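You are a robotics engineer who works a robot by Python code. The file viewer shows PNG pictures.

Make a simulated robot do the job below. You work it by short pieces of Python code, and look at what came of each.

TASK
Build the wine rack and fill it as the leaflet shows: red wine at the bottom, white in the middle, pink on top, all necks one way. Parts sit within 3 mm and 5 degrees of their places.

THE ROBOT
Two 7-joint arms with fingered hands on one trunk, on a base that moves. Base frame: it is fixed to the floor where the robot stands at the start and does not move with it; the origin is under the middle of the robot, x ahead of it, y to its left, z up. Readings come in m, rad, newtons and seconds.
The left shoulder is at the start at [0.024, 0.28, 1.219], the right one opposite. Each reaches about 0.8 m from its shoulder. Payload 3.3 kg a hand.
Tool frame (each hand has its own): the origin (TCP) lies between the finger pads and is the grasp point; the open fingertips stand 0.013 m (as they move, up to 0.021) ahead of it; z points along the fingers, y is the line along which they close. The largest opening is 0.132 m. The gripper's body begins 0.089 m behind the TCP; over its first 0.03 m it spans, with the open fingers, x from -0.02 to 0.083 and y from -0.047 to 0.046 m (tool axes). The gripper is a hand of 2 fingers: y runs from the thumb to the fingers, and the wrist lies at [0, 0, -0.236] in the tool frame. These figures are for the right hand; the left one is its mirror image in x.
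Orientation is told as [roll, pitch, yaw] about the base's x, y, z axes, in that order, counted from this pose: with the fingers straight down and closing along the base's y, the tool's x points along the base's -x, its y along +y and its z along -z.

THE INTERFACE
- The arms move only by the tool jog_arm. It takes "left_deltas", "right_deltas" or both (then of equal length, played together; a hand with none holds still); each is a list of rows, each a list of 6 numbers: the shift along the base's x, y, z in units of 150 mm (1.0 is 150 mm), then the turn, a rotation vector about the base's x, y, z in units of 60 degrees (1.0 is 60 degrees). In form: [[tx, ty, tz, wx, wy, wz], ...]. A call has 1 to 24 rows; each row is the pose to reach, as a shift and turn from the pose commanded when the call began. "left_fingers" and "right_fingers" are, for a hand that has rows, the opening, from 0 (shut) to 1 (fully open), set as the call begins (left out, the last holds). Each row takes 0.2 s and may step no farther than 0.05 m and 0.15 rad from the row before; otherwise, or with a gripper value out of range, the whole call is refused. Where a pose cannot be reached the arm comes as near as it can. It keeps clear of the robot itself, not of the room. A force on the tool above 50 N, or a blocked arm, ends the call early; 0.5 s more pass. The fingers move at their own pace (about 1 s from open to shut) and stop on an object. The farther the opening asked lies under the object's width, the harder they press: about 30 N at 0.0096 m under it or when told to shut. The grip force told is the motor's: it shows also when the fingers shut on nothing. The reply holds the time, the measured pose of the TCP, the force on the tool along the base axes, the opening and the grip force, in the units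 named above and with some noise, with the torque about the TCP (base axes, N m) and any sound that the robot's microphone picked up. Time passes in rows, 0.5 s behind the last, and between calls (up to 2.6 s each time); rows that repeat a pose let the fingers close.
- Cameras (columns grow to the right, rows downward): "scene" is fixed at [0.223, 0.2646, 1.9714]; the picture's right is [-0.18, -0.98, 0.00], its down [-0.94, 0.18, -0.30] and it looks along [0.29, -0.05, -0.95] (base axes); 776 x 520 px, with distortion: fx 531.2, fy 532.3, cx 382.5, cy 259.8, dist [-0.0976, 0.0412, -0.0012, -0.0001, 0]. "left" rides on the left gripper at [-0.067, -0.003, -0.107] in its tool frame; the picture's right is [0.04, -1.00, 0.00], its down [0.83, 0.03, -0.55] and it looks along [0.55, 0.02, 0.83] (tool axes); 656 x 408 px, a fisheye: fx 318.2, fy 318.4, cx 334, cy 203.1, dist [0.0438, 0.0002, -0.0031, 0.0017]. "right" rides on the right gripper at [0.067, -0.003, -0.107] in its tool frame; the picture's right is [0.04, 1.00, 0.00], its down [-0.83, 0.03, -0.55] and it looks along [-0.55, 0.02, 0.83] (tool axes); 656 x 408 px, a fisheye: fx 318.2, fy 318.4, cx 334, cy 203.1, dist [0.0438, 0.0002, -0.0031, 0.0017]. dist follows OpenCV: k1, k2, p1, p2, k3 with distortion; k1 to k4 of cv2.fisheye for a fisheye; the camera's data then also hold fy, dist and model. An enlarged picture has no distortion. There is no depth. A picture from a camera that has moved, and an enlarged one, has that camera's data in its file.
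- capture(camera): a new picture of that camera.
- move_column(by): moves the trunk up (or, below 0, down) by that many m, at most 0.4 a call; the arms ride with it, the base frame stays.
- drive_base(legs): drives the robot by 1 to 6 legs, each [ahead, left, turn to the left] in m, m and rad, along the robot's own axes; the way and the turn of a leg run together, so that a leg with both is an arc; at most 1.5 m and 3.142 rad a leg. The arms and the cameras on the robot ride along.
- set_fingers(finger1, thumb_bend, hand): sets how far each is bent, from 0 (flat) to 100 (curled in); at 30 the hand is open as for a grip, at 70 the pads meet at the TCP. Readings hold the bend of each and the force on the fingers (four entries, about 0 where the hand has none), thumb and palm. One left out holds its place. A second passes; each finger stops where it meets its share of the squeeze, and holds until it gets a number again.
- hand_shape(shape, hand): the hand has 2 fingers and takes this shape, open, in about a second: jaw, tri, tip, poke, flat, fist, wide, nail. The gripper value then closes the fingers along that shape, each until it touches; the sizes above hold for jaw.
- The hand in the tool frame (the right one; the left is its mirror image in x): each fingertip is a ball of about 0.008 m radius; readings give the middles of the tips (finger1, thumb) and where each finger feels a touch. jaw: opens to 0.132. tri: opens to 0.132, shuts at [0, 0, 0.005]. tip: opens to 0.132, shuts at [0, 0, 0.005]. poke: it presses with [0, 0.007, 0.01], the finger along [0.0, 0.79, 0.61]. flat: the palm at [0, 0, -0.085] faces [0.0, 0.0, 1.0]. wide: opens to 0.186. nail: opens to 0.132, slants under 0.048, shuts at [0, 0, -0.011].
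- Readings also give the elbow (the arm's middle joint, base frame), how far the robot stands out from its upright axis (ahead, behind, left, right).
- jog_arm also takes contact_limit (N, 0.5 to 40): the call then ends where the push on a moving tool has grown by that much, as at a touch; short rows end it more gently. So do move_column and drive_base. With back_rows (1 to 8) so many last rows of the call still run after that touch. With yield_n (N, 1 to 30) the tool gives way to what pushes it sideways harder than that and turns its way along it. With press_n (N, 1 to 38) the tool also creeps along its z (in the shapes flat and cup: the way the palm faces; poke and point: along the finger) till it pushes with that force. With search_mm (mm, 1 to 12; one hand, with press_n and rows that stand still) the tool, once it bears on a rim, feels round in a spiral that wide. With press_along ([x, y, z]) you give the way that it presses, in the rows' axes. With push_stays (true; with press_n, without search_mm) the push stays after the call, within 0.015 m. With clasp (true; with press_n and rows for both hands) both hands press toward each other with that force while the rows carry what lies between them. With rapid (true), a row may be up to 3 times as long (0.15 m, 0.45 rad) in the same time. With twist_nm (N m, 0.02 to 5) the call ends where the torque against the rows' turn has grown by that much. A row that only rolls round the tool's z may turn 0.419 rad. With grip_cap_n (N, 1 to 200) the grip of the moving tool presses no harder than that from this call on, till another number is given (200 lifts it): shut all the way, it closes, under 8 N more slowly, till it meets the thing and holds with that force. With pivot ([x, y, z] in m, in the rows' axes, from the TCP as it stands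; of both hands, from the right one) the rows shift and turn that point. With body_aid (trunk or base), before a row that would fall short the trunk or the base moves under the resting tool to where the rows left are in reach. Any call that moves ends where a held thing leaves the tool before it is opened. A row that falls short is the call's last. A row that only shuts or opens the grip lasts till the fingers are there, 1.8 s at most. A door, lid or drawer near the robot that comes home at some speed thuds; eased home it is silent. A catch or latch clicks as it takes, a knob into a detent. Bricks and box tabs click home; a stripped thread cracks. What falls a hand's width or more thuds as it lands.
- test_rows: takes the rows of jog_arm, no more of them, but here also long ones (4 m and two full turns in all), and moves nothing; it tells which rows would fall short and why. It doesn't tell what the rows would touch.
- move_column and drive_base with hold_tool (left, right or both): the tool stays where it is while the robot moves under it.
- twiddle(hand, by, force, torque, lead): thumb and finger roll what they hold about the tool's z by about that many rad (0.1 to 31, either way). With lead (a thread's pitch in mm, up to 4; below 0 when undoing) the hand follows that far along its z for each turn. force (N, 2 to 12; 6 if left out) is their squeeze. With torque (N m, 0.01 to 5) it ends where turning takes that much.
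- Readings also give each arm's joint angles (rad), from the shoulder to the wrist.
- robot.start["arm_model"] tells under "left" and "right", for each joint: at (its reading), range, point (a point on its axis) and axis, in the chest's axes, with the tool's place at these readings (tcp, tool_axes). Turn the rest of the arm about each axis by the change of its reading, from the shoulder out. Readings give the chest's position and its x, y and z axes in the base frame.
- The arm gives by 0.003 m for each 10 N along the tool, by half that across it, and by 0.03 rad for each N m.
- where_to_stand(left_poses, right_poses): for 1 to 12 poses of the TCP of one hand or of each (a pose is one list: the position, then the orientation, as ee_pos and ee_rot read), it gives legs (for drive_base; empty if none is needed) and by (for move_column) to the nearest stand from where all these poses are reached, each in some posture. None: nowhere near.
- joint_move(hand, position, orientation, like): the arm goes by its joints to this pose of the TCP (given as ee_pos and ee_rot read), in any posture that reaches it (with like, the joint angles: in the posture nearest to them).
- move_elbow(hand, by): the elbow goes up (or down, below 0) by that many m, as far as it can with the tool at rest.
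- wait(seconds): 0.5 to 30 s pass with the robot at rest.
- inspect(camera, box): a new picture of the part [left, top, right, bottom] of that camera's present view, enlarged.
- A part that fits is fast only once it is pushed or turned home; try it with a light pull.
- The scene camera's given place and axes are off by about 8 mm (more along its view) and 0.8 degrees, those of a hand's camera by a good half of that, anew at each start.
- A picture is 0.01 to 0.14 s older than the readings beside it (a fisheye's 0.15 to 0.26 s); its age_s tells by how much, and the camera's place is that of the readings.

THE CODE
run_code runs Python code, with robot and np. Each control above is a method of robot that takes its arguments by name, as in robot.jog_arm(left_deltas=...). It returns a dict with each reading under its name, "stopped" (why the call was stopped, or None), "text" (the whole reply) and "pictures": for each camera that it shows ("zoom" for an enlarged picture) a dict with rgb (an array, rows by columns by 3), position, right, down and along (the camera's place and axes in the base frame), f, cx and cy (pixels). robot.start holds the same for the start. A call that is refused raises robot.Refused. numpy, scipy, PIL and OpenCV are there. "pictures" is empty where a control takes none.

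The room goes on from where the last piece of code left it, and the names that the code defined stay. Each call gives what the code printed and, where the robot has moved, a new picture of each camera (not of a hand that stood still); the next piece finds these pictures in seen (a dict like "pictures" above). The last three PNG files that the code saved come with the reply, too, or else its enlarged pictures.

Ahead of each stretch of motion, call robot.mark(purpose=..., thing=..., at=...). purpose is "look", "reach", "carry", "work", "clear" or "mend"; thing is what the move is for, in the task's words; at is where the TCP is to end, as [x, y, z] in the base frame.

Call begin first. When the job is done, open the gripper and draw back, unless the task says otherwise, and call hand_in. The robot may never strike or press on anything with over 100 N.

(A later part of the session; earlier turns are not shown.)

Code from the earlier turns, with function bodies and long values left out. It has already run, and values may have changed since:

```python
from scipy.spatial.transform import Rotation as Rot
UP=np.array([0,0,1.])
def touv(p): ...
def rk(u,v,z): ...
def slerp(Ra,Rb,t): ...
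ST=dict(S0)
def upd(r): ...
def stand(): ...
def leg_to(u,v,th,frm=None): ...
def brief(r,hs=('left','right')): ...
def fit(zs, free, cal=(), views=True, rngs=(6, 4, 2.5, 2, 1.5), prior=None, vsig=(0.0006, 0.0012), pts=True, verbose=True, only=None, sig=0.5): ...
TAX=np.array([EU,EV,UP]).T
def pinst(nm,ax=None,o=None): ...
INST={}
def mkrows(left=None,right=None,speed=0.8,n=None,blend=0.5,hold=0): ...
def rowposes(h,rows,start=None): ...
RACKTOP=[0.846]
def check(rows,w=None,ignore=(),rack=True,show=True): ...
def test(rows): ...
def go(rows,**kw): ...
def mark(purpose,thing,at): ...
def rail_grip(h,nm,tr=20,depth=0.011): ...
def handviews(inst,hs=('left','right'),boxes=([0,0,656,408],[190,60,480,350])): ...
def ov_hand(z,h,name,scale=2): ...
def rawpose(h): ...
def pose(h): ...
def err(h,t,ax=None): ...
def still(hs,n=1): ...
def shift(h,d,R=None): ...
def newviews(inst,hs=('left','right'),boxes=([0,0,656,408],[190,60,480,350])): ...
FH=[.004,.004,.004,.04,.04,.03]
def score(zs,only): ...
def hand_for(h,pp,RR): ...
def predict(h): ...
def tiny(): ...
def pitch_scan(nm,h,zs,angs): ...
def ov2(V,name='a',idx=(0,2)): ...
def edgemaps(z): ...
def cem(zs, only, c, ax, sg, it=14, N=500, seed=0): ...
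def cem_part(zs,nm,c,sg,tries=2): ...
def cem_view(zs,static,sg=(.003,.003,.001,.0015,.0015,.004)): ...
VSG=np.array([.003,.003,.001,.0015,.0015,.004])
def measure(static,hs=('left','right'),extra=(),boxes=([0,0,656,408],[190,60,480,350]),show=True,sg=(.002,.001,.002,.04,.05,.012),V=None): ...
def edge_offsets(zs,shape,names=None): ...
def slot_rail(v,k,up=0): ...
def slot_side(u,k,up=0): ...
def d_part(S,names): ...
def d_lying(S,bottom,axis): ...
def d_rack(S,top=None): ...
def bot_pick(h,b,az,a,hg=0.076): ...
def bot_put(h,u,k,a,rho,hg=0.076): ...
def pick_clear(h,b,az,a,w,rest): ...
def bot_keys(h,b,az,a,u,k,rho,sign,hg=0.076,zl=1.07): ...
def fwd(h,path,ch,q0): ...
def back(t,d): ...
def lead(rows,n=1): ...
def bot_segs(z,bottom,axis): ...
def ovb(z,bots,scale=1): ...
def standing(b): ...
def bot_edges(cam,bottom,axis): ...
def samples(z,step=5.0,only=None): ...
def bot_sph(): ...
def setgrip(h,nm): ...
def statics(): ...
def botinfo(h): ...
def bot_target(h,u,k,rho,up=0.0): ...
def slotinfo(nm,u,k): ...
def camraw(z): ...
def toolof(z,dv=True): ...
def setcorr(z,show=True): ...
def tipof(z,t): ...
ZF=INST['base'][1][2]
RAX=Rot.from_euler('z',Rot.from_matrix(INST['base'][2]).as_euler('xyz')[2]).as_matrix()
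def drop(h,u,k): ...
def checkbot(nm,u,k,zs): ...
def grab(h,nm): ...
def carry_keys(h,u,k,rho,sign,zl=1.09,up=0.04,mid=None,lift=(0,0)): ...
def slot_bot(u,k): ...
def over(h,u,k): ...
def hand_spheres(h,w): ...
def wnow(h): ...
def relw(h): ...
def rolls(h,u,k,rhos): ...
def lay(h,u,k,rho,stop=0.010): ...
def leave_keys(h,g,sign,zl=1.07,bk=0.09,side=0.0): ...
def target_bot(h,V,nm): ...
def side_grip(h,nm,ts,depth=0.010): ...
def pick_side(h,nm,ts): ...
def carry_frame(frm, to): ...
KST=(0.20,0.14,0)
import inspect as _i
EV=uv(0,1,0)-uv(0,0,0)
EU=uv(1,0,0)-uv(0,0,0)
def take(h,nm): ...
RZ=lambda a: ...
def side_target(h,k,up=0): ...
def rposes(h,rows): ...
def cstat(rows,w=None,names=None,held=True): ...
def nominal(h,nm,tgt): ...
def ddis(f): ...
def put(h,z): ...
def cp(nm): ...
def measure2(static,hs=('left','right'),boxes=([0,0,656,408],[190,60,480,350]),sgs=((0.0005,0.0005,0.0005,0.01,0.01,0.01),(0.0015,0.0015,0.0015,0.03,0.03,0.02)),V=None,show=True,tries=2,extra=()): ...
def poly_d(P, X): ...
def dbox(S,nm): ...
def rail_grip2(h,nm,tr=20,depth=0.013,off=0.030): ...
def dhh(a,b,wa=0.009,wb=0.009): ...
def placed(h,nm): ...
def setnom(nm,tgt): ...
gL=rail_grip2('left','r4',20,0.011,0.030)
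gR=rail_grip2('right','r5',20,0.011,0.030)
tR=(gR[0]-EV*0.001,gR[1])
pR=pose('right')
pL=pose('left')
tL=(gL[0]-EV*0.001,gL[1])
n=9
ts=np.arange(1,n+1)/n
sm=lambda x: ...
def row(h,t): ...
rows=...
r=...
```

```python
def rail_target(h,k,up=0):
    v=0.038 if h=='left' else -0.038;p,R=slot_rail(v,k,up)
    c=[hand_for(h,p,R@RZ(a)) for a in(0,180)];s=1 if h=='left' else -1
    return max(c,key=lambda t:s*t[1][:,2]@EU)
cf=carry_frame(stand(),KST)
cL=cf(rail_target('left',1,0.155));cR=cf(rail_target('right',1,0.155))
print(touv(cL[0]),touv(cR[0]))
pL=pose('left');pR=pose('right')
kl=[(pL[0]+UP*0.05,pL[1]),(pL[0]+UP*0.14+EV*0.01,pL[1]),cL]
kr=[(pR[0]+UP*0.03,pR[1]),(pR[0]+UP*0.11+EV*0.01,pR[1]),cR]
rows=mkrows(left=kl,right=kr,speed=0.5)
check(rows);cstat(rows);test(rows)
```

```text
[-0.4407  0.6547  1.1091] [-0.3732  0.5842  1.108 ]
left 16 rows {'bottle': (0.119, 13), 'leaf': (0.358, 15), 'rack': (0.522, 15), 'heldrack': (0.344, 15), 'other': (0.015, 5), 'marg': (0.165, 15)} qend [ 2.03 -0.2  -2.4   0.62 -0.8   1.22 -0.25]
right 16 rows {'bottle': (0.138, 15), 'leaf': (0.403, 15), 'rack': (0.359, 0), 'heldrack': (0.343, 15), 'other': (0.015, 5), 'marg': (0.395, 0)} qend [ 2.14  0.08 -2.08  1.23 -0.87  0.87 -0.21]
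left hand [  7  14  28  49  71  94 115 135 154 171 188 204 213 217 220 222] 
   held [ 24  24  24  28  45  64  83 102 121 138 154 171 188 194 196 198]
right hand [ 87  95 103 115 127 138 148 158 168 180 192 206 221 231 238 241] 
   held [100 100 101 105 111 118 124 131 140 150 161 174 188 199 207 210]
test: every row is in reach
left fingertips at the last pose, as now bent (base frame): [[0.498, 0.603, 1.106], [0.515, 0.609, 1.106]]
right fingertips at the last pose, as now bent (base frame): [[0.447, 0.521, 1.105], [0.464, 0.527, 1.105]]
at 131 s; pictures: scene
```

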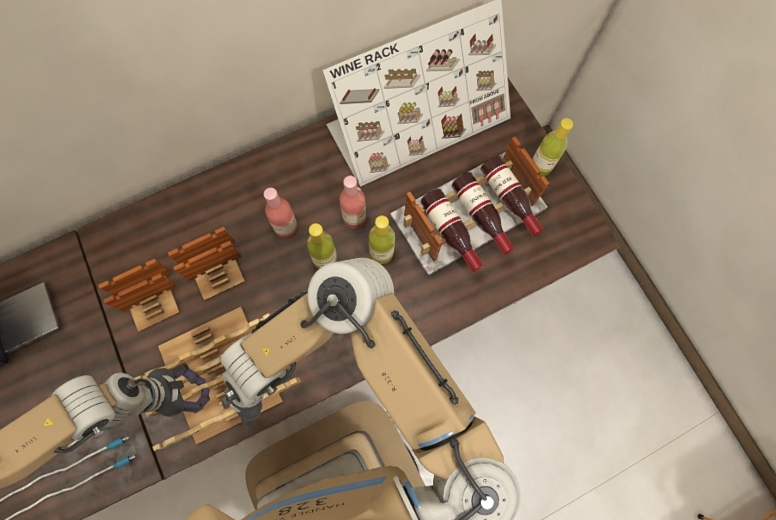

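```python
cL=(cL[0]-EV*0.04,cL[1]);cR=(cR[0]-EV*0.04,cR[1])
kl=[(pL[0]+UP*0.05,pL[1]),(pL[0]+UP*0.14+EV*0.01,pL[1]),cL]
kr=[(pR[0]+UP*0.04,pR[1]),(pR[0]+UP*0.12+EV*0.008,pR[1]),cR]
rows=mkrows(left=kl,right=kr,speed=0.5)
check(rows)
mark('carry','rails',rail_target('left',1)[0])
r=go(rows)
SGR=((0.0005,0.0005,0.0005,0.01,0.02,0.01),(0.0015,0.0015,0.0015,0.03,0.08,0.015))
V=measure2(statics(),sgs=SGR)
ov2(V,'a')
```

```text
left 15 rows {'bottle': (0.127, 13), 'leaf': (0.383, 14), 'rack': (0.524, 14), 'heldrack': (0.346, 14), 'other': (0.017, 0), 'marg': (0.38, 14)} qend [ 2.11 -0.02 -2.12  1.01 -0.95  0.92 -0.23]
right 15 rows {'bottle': (0.161, 14), 'leaf': (0.43, 14), 'rack': (0.359, 0), 'heldrack': (0.345, 14), 'other': (0.017, 0), 'marg': (0.395, 0)} qend [ 2.16  0.19 -1.97  1.48 -0.88  0.74 -0.09]
t 135.3 stopped None stand (np.float64(-0.4079), np.float64(0.1342), np.float64(-0.49)) chest z 1.2526 []
  left uvz [-0.4407  0.6125  1.1083] F [-0.4, -1.2, -0.6] T [0.01, 0.01, 0.05] w 0.0066 grip 30.1 q [ 2.11 -0.01 -2.1   1.03 -0.96  0.89 -0.23]
  right uvz [-0.3746  0.5452  1.1069] F [0.1, 0.1, -0.7] T [-0.02, 0.01, -0.01] w 0.0063 grip 29.6 q [ 2.17  0.19 -1.97  1.5  -0.87  0.73 -0.08]
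  >> ["left joints allow a turn about the tool's z of: [3.316, -3.665]", "right joints allow a turn about the tool's z of: [3.316, -3.316]"]
[('l', 681, 688, 0.29), ('l', 859, 884, 0.41), ('r', 469, 525, 0.39), ('r', 484, 533, 0.27)]
corr left [ 0.5 -0.5 -0.1] [-0.04 -0.05 -0.27]
corr right [ 1.3 -1.3 -0.6] [-0.01  0.09  0.08]
scores [0.77, [0.41, 0.71, 0.71, 0.71, 0.71], 0.8, [0.64, 0.81, 0.81, 0.81, 0.81]]
r4 [-613.2   26.1  268.2] rot deg [0.72 4.23 0.86]
r5 [-614.   -48.   269.2] rot deg [-0.08 -2.66  0.35]
at 135 s; pictures: scene, right, left, a.png
```

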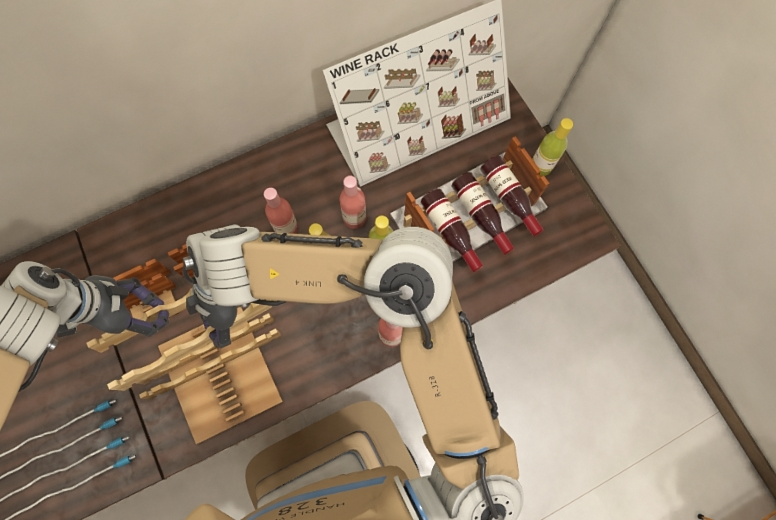

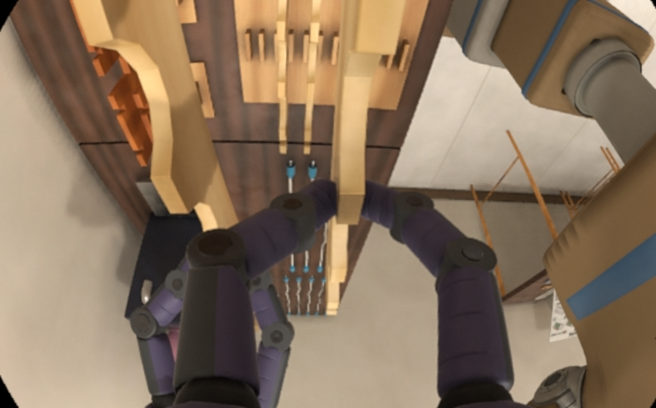

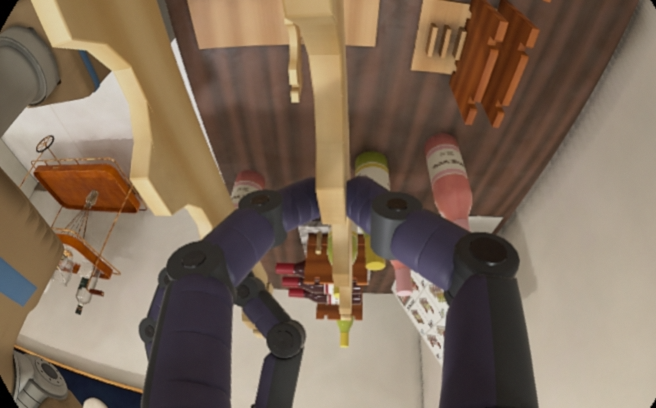

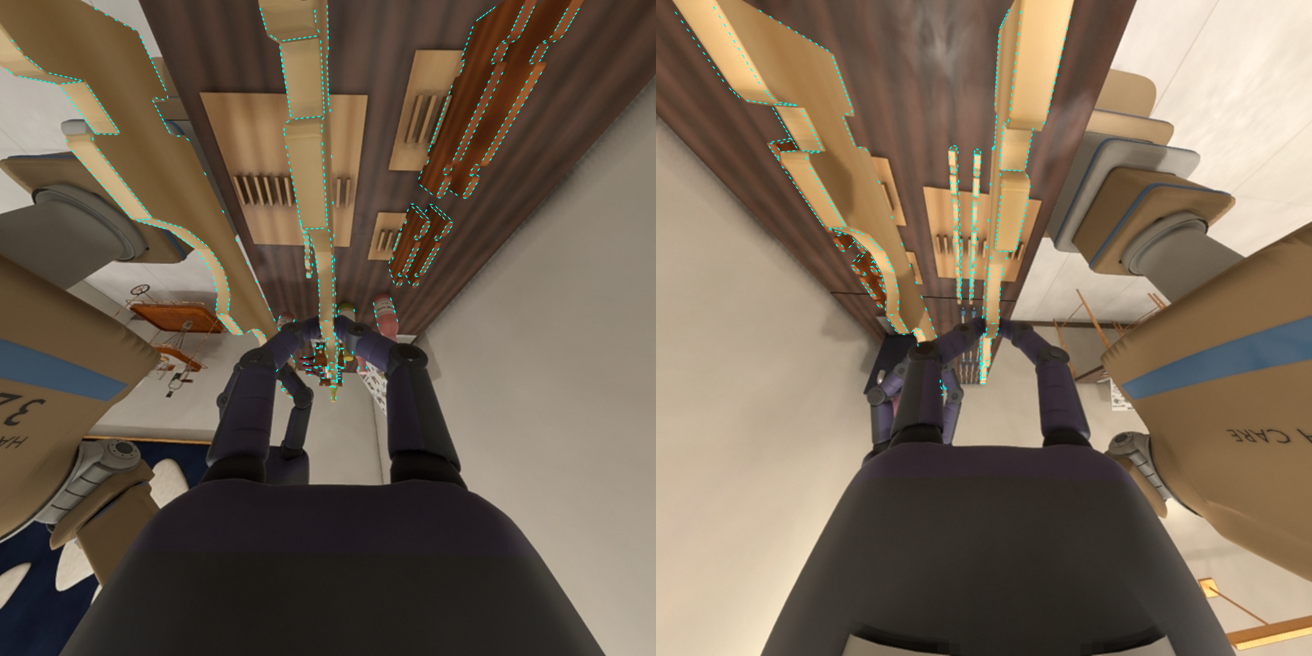

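```python
mark('carry','rails',rail_target('left',1)[0])
r=upd(robot.drive_base(legs=[leg_to(*KST)]));brief(r)
V=measure2(statics(),sgs=SGR)
ov2(V,'a')
```

```text
t 138.6 stopped None stand (np.float64(0.2038), np.float64(0.1421), np.float64(-0.03)) chest z 1.252 []
  left uvz [0.1758 0.6206 1.1095] F [0.8, 0.0, -1.1] T [0.06, -0.02, 0.02] w 0.0066 grip 29.7 q [ 2.11 -0.01 -2.1   1.03 -0.96  0.89 -0.23]
  right uvz [0.2421 0.5487 1.1081] F [0.4, 0.4, -0.9] T [0.0, -0.01, 0.02] w 0.0063 grip 30.4 q [ 2.17  0.19 -1.97  1.5  -0.87  0.72 -0.08]
[('l', 493, 553, 0.41), ('l', 589, 617, 0.39), ('r', 585, 622, 0.5), ('r', 768, 822, 0.47)]
corr left [-7.   0.3 -0.6] [-0.13 -0.14 -0.09]
corr right [-3.7  0.2 -0.9] [-0.01  0.06  0.03]
scores [0.71, [0.67, 0.69, 0.69, 0.69, 0.69], 0.75, [0.71, 0.71, 0.71, 0.71, 0.72]]
r4 [ -4.5  -1.  268.8] rot deg [0.6  4.62 0.39]
r5 [ -4.1 -77.1 269.3] rot deg [ 0.17 -2.54 -0.21]
at 139 s; pictures: scene, right, left, a.png
```

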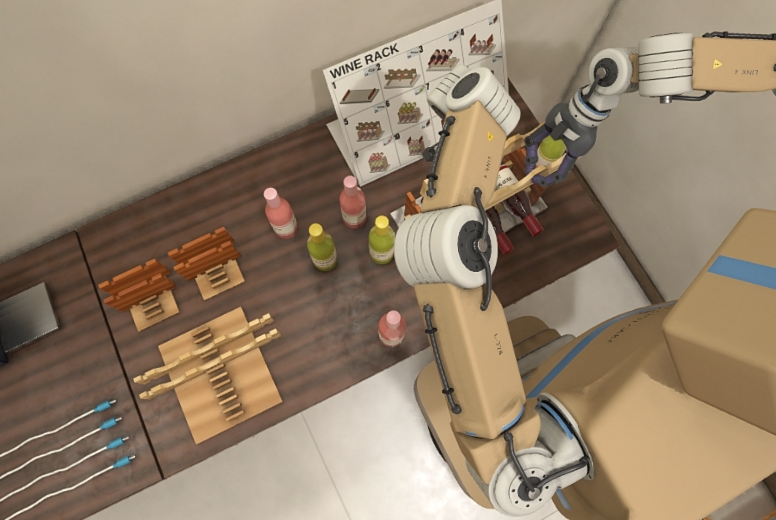

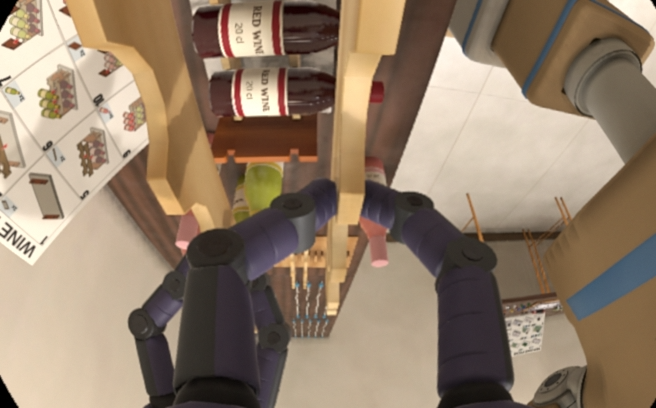

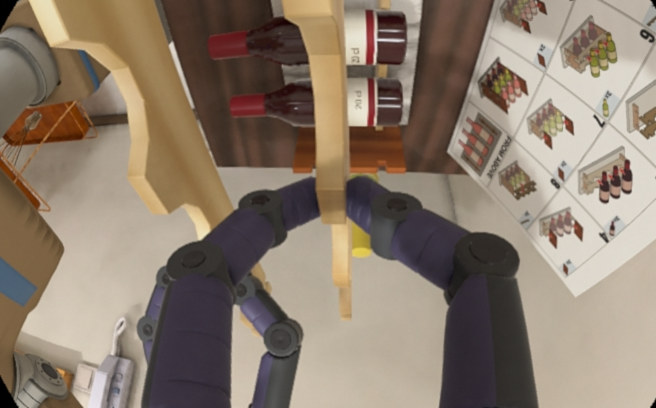

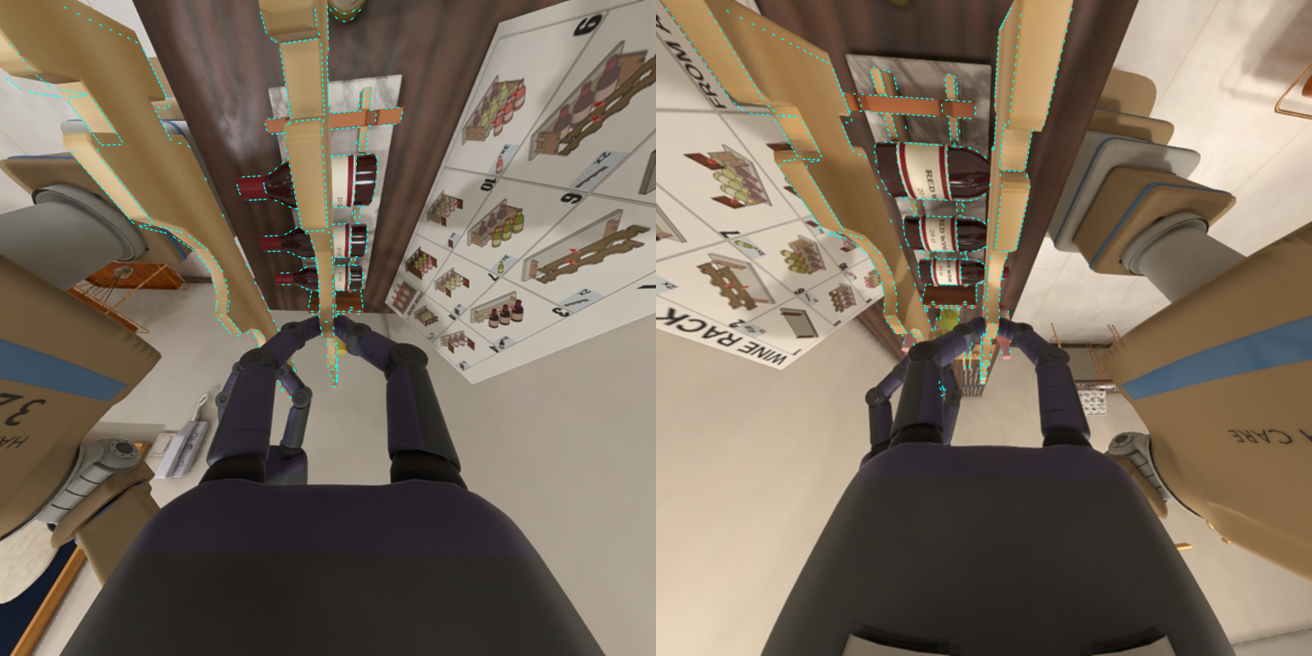

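```python
hL=rail_target('left',1,0.045);hR=rail_target('right',1,0.045)
rows=mkrows(left=[hL],right=[hR],speed=0.45)
check(rows);cstat(rows,names=['L1','R1'])
mark('carry','rails',rail_target('left',1)[0])
r=go(rows)
V=measure2(statics(),sgs=SGR)
ov2(V,'a')
```

```text
left 8 rows {'bottle': (0.051, 7), 'leaf': (0.184, 7), 'rack': (0.083, 7), 'heldrack': (0.021, 7), 'other': (0.028, 7), 'marg': (0.33, 7)} qend [ 1.8  -0.05 -2.21  0.78 -0.76  0.88 -0.34]
right 8 rows {'bottle': (0.064, 7), 'leaf': (0.246, 7), 'rack': (0.083, 7), 'heldrack': (0.021, 7), 'other': (0.028, 7), 'marg': (0.476, 7)} qend [ 1.89  0.12 -2.09  1.29 -0.74  0.63 -0.24]
left hand [180 168 154 141 129 118 111 108] 
   held [110  97  82  67  51  36  26  21]
right hand [183 171 157 143 130 118 111 108] 
   held [116 103  86  70  53  37  26  21]
t 141.4 stopped None stand (np.float64(0.2033), np.float64(0.1422), np.float64(-0.03)) chest z 1.2528 []
  left uvz [0.1692 0.6623 0.9992] F [0.6, -0.5, -1.2] T [0.0, 0.03, 0.01] w 0.0067 grip 30.3 q [ 1.82 -0.07 -2.2   0.79 -0.77  0.86 -0.31]
  right uvz [0.2358 0.5909 0.9972] F [0.0, -0.4, -1.1] T [-0.03, -0.02, 0.0] w 0.0056 grip 30.2 q [ 1.9   0.15 -2.08  1.33 -0.74  0.61 -0.24]
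  >> ["left joints allow a turn about the tool's z of: [3.142, -2.793]", "right joints allow a turn about the tool's z of: [3.665, -3.142]"]
[('l', 670, 690, 0.39), ('l', 585, 602, 0.44), ('r', 708, 715, 0.4), ('r', 882, 937, 0.55)]
corr left [-0.4 -1.  -0.8] [ 0.08 -0.24 -0.06]
corr right [ 1.2 -0.6 -0.5] [-0.05  0.18  0.17]
scores [0.69, [0.72, 0.71, 0.71, 0.71, 0.71], 0.67, [0.65, 0.7, 0.7, 0.7, 0.7]]
r4 [  4.8  37.9 161.3] rot deg [ 0.26  0.3  -0.03]
r5 [  2.1 -37.3 160.2] rot deg [-0.58 -0.41  0.18]
at 141 s; pictures: scene, right, left, a.png
```

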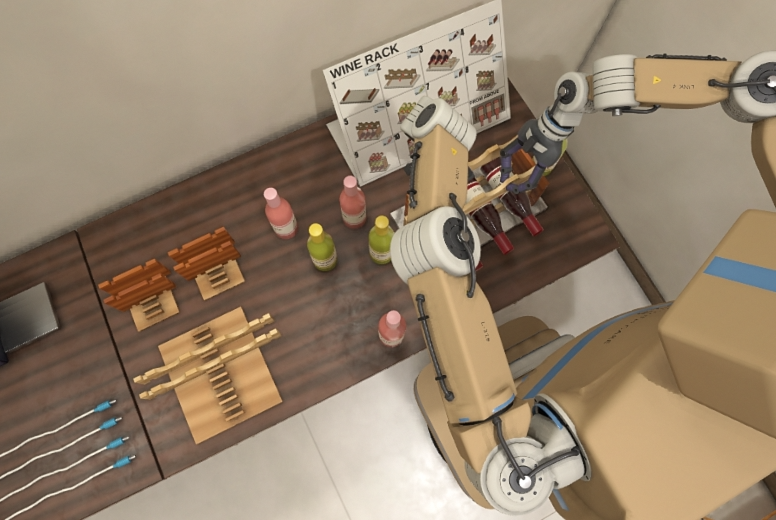

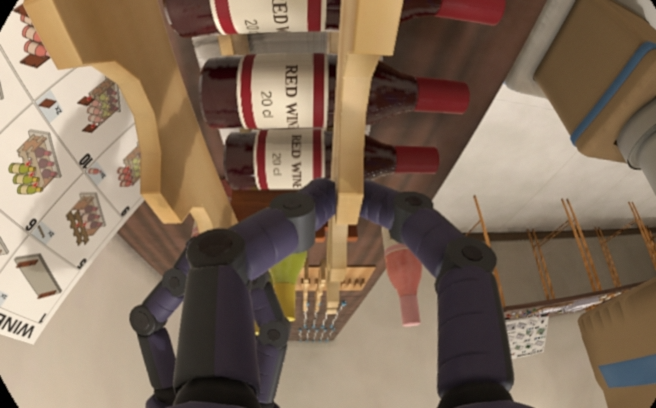

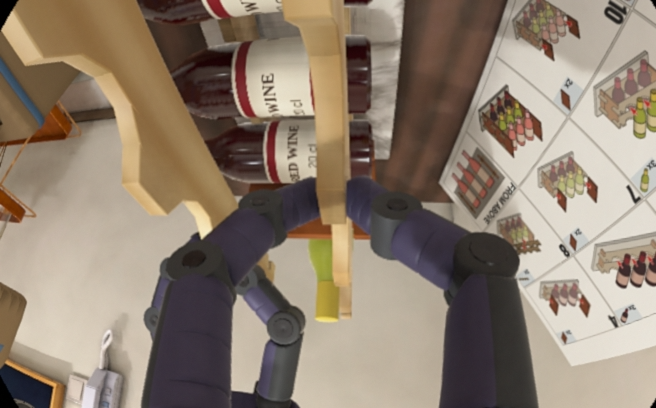

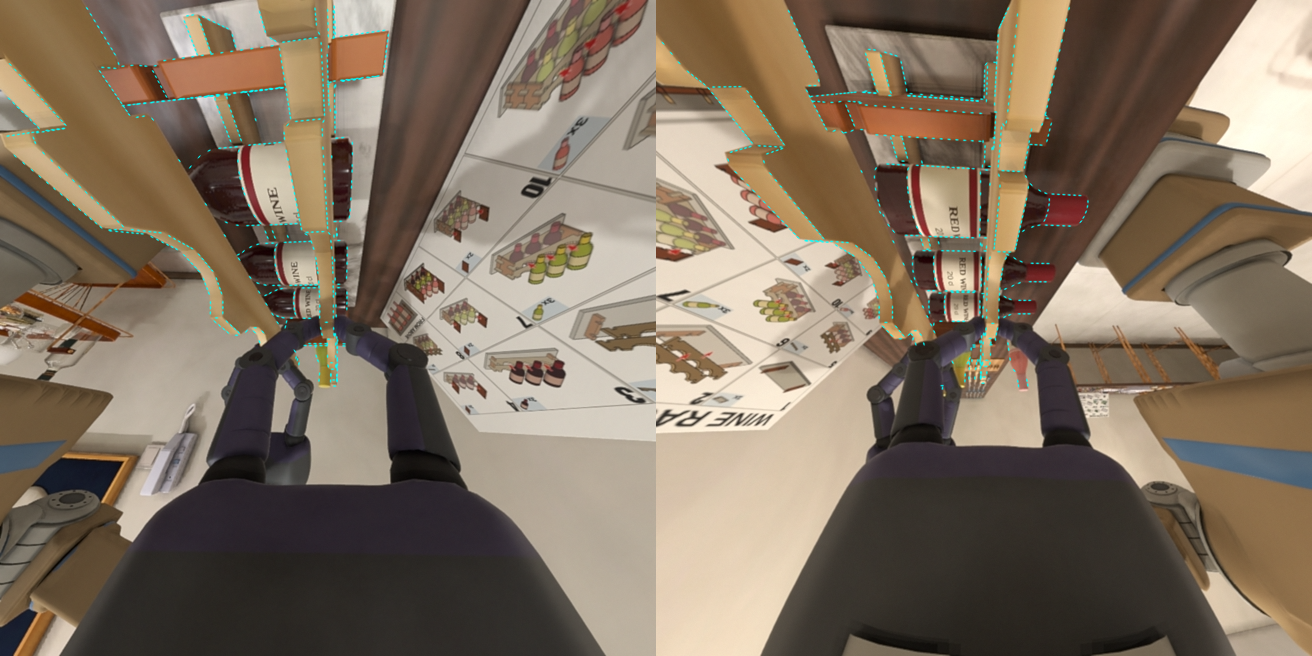

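```python
V=measure2(statics(),sgs=SGR)
keep={a:cp(a) for a in('L1','R1','r4','r5')}
fit(V,{'L1':[0.001,0.001,0.0005,0.02,0.005,0.005],'R1':[0.001,0.001,0.0005,0.02,0.005,0.005],'r4':FH,'r5':FH},views=True,vsig=VSG,rngs=(3,2,2))
for a in keep:pinst(a,RAX,rk(0,0,ZF))
ov2(V,'a',idx=(0,2));ov2(V,'b',idx=(1,3))
for a in keep: INST[a]=keep[a]
```

```text
[('l', 669, 691, 0.42), ('l', 588, 605, 0.44), ('r', 709, 714, 0.42), ('r', 885, 938, 0.54)]
corr left [-0.4 -1.  -0.8] [ 0.1  -0.25 -0.04]
corr right [ 1.2 -0.6 -0.5] [-0.04  0.19  0.17]
scores [0.74, [0.72, 0.71, 0.71, 0.71, 0.71], 0.68, [0.7, 0.7, 0.7, 0.7, 0.7]]
r4 [  4.8  37.9 161.3] rot deg [ 0.28  0.3  -0.01]
r5 [  2.1 -37.3 160.1] rot deg [-0.56 -0.4   0.18]
[('l', 674, 684, 0.34), ('l', 586, 600, 0.41), ('r', 687, 692, 0.4), ('r', 889, 939, 0.54)]
L1 [-134.8    0.2   90.1] rot deg [ 0.2  -0.01 89.79]
R1 [135.1  -0.   89.7] rot deg [  0.5   -0.07 -90.12]
r4 [  5.1  38.  161.4] rot deg [ 0.24  0.29 -0.05]
r5 [  2.1 -37.2 160.2] rot deg [-0.56 -0.34  0.15]
at 141 s; pictures: a.png, b.png
```

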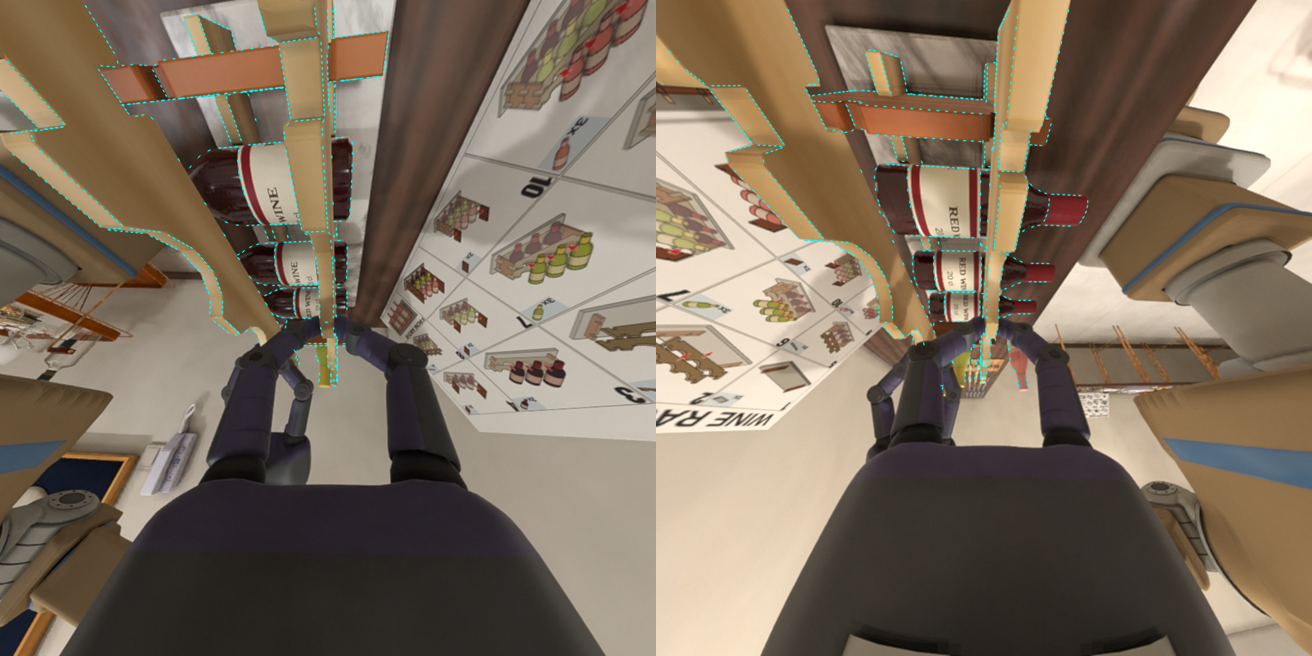

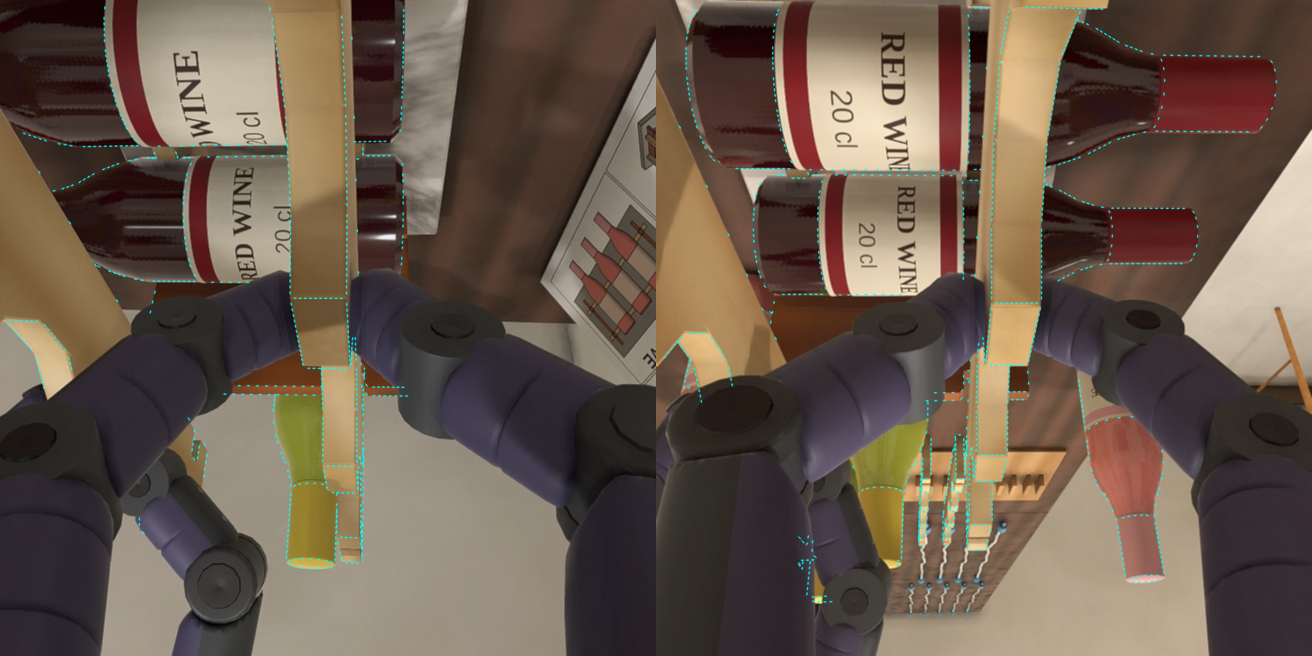

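```python
kl=[rail_target('left',1,0.034),rail_target('left',1,0.0)]
kr=[rail_target('right',1,0.034),rail_target('right',1,0.0)]
rows=mkrows(left=kl,right=kr,speed=0.4,n=6)
print(np.round(np.array(rows['left_deltas'])[:,:3]@RAX*150,1).T)
mark('carry','rails',kl[-1][0])
r=go(rows,contact_limit=6)
err('left',kl[-1],RAX);err('right',kr[-1],RAX)
V=measure2(statics(),sgs=SGR)
ov2(V,'a')
```

```text
[[ -1.7  -3.9  -4.7  -4.7  -4.7  -4.7]
 [  0.    0.1   0.1   0.1   0.1   0.1]
 [ -4.1 -12.5 -23.5 -34.5 -41.8 -45.5]]
t 143.9 stopped None stand (np.float64(0.2033), np.float64(0.1422), np.float64(-0.03)) chest z 1.2528 []
  left uvz [0.1719 0.6598 0.9545] F [0.2, -0.4, -0.7] T [0.01, 0.02, 0.01] w 0.0067 grip 30.4 q [ 1.71 -0.06 -2.22  0.76 -0.72  0.81 -0.34]
  right uvz [0.2399 0.5887 0.9534] F [-0.2, 0.1, -1.0] T [0.0, -0.01, -0.01] w 0.0056 grip 29.9 q [ 1.8   0.16 -2.1   1.32 -0.7   0.52 -0.27]
  >> ["left joints allow a turn about the tool's z of: [2.967, -3.665]", "right joints allow a turn about the tool's z of: [3.665, -2.967]"]
err left [ 0.7 -1.   1. ] [ 0.02 -0.04 -0.14]
err right [ 1.2 -0.6  0.1] [0.17 0.17 0.18]
[('l', 618, 640, 0.52), ('l', 564, 592, 0.44), ('r', 710, 717, 0.41), ('r', 861, 916, 0.53)]
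corr left [-0.7 -0.3 -1.8] [ 0.06 -0.19  0.09]
corr right [ 0.4 -0.4 -0. ] [-0.12  0.15  0.17]
scores [0.73, [0.7, 0.68, 0.68, 0.68, 0.68], 0.68, [0.7, 0.71, 0.71, 0.71, 0.71]]
r4 [  0.4  37.8 116.1] rot deg [ 0.01 -0.05  0.06]
r5 [  0.4 -38.3 116.5] rot deg [-0.02 -0.14 -0.01]
at 144 s; pictures: scene, right, left, a.png
```

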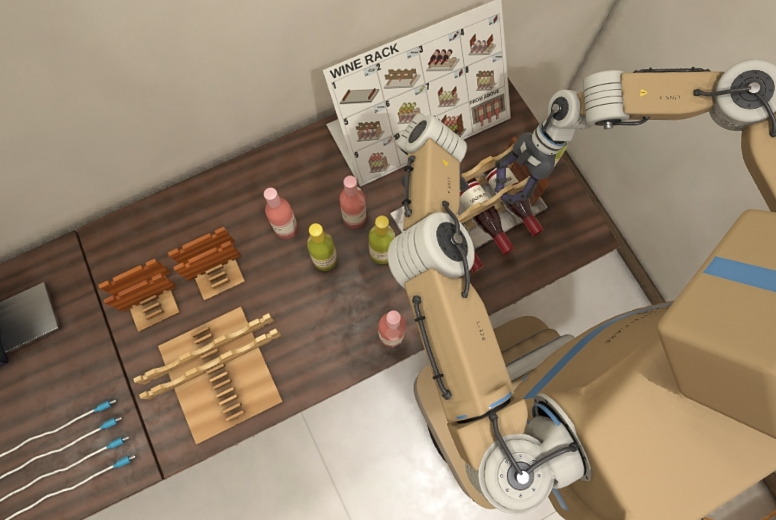

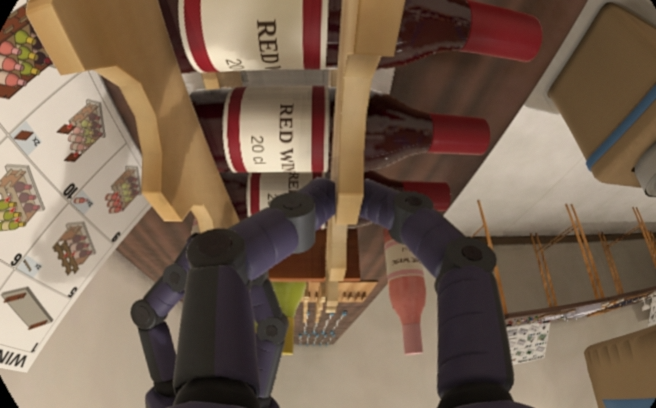

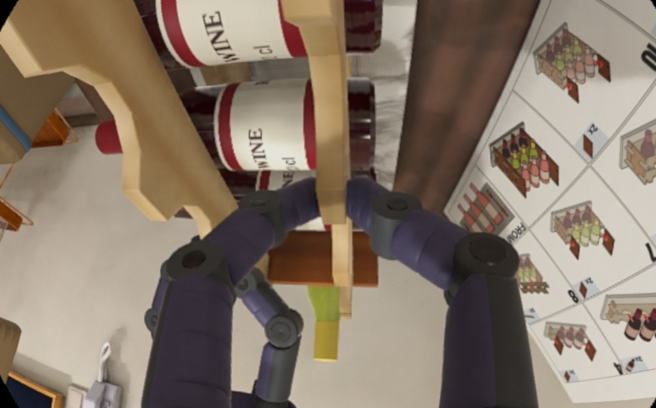

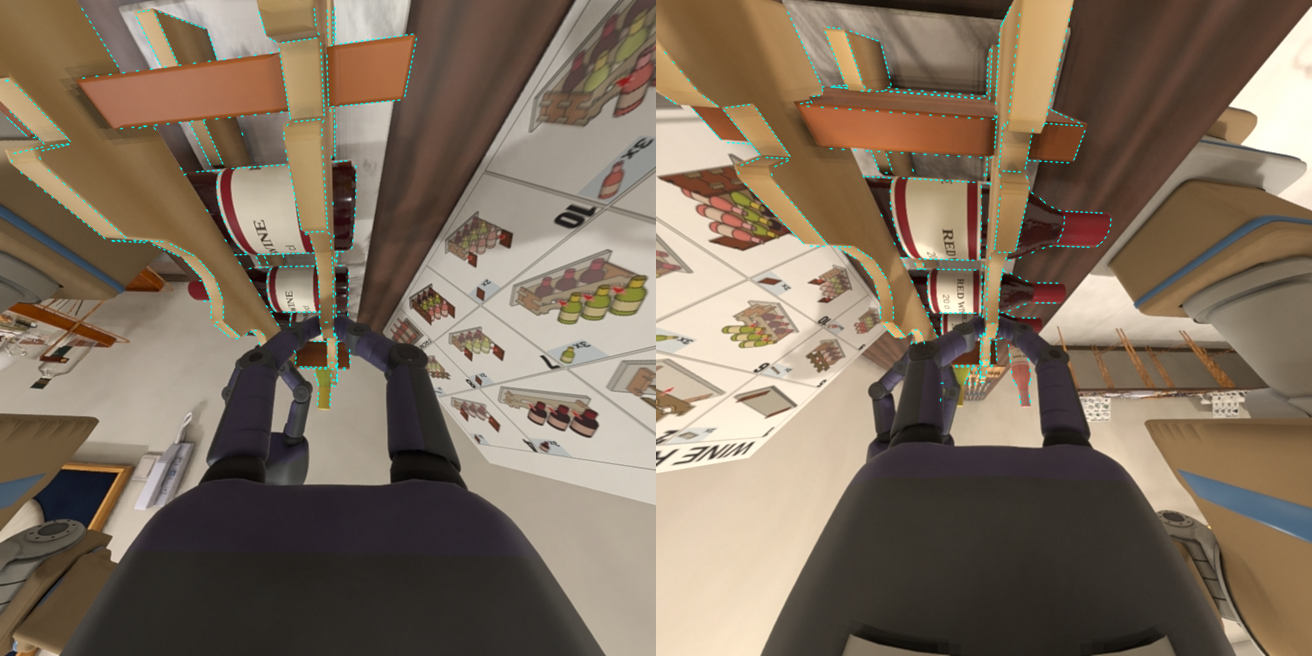

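```python
rows=mkrows(left=shift('left',-UP*0.0045),right=shift('right',-UP*0.0045),n=2,hold=1)
mark('work','rails',pose('left')[0]-UP*0.002)
z0=[pose(h)[0][2] for h in('left','right')]
r=go(rows,contact_limit=12)
print([pose(h)[0][2]-z for h,z in zip(('left','right'),z0)])
V=measure2(statics(),sgs=SGR)
tiny()
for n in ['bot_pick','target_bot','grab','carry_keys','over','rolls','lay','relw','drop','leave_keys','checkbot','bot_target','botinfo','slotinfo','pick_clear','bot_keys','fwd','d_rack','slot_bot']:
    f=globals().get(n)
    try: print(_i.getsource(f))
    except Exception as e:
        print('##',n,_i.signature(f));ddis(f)
print(RACKTOP)
```

```text
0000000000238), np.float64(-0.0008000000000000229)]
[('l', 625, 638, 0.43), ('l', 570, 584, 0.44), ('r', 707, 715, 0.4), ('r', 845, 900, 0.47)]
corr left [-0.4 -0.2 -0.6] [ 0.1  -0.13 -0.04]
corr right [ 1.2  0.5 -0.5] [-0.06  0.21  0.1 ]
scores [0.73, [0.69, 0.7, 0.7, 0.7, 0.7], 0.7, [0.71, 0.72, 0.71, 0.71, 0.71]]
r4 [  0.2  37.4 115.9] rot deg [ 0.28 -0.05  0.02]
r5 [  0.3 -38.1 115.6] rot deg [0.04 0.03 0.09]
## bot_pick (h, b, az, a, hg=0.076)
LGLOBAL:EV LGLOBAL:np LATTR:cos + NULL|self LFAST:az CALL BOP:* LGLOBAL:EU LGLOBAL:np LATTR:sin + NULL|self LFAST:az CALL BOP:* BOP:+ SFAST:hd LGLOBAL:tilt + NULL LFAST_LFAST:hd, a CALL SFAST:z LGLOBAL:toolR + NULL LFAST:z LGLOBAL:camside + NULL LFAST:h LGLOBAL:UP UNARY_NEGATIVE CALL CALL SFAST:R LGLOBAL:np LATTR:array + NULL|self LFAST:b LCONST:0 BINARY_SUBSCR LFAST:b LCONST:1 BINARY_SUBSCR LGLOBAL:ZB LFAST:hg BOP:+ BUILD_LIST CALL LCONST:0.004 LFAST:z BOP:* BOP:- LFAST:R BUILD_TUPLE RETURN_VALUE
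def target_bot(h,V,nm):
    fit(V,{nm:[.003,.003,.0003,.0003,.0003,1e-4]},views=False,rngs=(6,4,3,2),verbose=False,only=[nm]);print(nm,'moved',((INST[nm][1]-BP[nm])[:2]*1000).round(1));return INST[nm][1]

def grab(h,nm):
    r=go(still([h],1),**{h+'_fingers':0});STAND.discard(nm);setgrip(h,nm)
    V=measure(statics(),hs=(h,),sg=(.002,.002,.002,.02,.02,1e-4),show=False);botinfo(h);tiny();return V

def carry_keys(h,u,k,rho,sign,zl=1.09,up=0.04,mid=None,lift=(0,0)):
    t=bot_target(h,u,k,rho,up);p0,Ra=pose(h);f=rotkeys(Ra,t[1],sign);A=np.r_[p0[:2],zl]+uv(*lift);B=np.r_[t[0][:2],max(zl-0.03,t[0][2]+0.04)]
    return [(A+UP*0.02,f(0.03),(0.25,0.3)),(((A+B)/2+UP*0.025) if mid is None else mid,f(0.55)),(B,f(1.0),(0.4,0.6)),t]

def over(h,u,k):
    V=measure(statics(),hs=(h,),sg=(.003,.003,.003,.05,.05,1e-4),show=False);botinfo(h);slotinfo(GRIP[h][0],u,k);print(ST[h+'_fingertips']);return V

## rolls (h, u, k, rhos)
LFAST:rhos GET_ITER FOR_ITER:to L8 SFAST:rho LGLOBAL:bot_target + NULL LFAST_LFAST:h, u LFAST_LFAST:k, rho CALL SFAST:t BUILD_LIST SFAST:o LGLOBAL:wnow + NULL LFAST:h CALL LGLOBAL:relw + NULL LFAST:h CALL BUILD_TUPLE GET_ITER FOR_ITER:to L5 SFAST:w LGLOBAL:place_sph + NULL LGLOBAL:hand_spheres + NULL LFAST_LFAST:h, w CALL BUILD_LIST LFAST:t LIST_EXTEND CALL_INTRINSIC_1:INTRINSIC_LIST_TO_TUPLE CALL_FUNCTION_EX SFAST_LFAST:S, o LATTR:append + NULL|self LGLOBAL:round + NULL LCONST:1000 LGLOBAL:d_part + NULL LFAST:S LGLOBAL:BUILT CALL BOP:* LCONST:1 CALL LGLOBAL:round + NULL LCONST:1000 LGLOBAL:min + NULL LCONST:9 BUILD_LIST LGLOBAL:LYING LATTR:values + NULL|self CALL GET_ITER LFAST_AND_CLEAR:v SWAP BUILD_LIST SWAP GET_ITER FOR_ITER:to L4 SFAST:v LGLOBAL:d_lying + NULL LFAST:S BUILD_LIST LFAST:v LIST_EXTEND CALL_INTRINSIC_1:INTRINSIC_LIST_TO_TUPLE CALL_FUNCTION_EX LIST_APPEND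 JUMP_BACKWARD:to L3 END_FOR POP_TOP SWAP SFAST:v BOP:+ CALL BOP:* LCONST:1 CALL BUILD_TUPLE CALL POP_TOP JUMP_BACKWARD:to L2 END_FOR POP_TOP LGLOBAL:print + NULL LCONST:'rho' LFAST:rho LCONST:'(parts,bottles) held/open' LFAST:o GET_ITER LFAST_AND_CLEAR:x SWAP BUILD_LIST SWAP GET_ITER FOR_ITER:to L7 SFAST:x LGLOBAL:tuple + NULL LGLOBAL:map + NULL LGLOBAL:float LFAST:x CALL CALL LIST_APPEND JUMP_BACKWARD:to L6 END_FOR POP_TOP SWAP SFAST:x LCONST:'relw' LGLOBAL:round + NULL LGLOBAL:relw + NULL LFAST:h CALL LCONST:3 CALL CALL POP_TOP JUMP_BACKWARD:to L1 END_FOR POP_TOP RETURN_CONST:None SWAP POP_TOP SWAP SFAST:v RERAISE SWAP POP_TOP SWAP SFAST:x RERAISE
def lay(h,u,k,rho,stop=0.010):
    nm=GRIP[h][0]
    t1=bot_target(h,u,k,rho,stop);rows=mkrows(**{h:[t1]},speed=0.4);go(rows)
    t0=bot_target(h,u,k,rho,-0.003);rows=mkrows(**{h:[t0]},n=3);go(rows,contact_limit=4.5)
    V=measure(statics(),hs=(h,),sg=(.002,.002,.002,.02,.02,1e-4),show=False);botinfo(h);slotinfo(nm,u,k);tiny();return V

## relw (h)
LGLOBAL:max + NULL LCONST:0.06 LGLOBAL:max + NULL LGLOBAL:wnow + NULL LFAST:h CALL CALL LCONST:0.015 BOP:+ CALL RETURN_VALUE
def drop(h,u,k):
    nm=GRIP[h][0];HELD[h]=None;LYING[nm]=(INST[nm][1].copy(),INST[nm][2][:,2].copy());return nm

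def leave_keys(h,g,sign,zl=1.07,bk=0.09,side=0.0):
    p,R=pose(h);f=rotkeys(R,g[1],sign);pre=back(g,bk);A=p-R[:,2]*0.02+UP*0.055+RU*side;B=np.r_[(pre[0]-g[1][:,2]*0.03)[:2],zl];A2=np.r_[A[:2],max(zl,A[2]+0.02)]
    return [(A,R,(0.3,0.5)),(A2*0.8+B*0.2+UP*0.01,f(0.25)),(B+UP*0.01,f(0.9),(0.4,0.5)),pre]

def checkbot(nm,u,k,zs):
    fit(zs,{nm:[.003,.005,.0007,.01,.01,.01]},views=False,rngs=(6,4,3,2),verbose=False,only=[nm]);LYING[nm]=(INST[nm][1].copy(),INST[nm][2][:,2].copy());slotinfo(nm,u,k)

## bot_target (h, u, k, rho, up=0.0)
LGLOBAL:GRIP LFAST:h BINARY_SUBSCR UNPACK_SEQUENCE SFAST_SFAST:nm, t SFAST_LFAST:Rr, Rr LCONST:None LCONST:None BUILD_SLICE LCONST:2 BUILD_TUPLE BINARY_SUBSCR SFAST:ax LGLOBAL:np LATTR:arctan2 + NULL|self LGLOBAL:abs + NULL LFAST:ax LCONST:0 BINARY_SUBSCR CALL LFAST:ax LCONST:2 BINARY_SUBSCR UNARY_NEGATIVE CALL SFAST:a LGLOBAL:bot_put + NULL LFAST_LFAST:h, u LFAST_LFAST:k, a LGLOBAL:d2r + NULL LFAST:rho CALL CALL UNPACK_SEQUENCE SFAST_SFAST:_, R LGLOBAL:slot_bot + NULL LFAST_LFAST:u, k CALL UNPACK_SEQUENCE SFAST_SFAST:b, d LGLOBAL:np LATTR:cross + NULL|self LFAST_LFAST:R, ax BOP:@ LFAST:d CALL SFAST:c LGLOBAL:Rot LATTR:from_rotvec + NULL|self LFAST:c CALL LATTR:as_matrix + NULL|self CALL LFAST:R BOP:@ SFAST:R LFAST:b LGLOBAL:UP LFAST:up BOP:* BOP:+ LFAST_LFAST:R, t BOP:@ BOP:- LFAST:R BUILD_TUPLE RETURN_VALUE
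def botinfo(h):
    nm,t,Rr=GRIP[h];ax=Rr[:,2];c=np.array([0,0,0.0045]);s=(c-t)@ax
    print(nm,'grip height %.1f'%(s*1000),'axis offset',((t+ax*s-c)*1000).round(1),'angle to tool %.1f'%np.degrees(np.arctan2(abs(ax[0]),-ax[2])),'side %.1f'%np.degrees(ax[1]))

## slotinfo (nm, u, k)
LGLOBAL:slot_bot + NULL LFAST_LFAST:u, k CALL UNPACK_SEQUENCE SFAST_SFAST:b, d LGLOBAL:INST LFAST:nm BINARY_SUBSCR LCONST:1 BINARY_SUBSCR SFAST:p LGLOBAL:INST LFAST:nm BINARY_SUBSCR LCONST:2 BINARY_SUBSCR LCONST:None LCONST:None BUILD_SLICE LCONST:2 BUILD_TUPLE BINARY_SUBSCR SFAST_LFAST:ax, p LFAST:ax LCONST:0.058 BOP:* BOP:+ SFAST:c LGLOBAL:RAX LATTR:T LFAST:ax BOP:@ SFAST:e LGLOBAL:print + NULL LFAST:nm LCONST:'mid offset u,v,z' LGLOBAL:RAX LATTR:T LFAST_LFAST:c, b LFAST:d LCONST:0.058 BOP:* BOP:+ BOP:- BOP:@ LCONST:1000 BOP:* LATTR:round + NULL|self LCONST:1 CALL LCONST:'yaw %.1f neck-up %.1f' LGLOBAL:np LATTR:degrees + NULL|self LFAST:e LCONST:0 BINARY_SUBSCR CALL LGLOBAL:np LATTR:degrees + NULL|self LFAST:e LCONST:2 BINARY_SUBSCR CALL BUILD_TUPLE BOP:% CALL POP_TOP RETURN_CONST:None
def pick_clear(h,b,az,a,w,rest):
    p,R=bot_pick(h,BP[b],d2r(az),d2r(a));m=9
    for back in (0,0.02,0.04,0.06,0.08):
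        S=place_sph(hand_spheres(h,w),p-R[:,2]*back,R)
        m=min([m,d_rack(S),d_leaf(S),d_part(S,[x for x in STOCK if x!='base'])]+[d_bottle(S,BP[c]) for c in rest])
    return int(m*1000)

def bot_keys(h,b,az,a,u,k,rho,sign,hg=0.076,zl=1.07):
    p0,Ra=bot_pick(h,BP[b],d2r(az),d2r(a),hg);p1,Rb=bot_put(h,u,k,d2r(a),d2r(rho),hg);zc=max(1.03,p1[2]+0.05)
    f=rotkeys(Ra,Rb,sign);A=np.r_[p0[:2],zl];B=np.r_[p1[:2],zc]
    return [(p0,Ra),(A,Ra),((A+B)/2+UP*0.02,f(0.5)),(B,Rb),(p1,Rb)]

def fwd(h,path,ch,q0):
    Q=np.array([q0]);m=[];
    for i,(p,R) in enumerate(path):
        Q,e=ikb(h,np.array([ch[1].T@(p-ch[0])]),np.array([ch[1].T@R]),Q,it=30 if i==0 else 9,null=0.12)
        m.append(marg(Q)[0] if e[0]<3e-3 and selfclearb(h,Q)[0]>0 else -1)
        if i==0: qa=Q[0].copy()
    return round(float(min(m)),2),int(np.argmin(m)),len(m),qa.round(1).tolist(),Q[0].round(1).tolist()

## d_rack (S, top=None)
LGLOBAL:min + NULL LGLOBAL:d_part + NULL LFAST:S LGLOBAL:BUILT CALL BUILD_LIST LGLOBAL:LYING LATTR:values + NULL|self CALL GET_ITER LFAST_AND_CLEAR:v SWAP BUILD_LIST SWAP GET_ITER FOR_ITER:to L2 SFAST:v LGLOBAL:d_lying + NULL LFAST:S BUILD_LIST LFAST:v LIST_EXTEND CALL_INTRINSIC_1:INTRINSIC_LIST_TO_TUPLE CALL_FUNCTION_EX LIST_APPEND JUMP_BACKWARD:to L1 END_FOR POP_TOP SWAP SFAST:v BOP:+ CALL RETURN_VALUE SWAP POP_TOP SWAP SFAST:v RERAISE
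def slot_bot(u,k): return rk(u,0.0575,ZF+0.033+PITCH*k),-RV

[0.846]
at 145 s; pictures: scene, tiny.png
```

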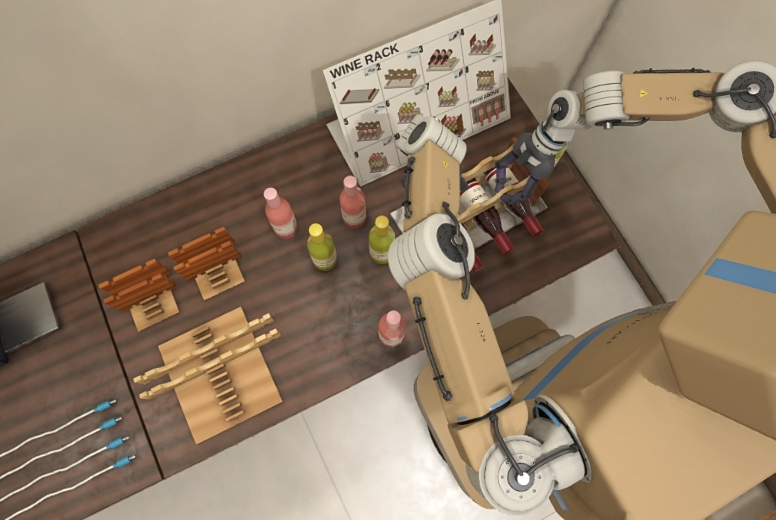

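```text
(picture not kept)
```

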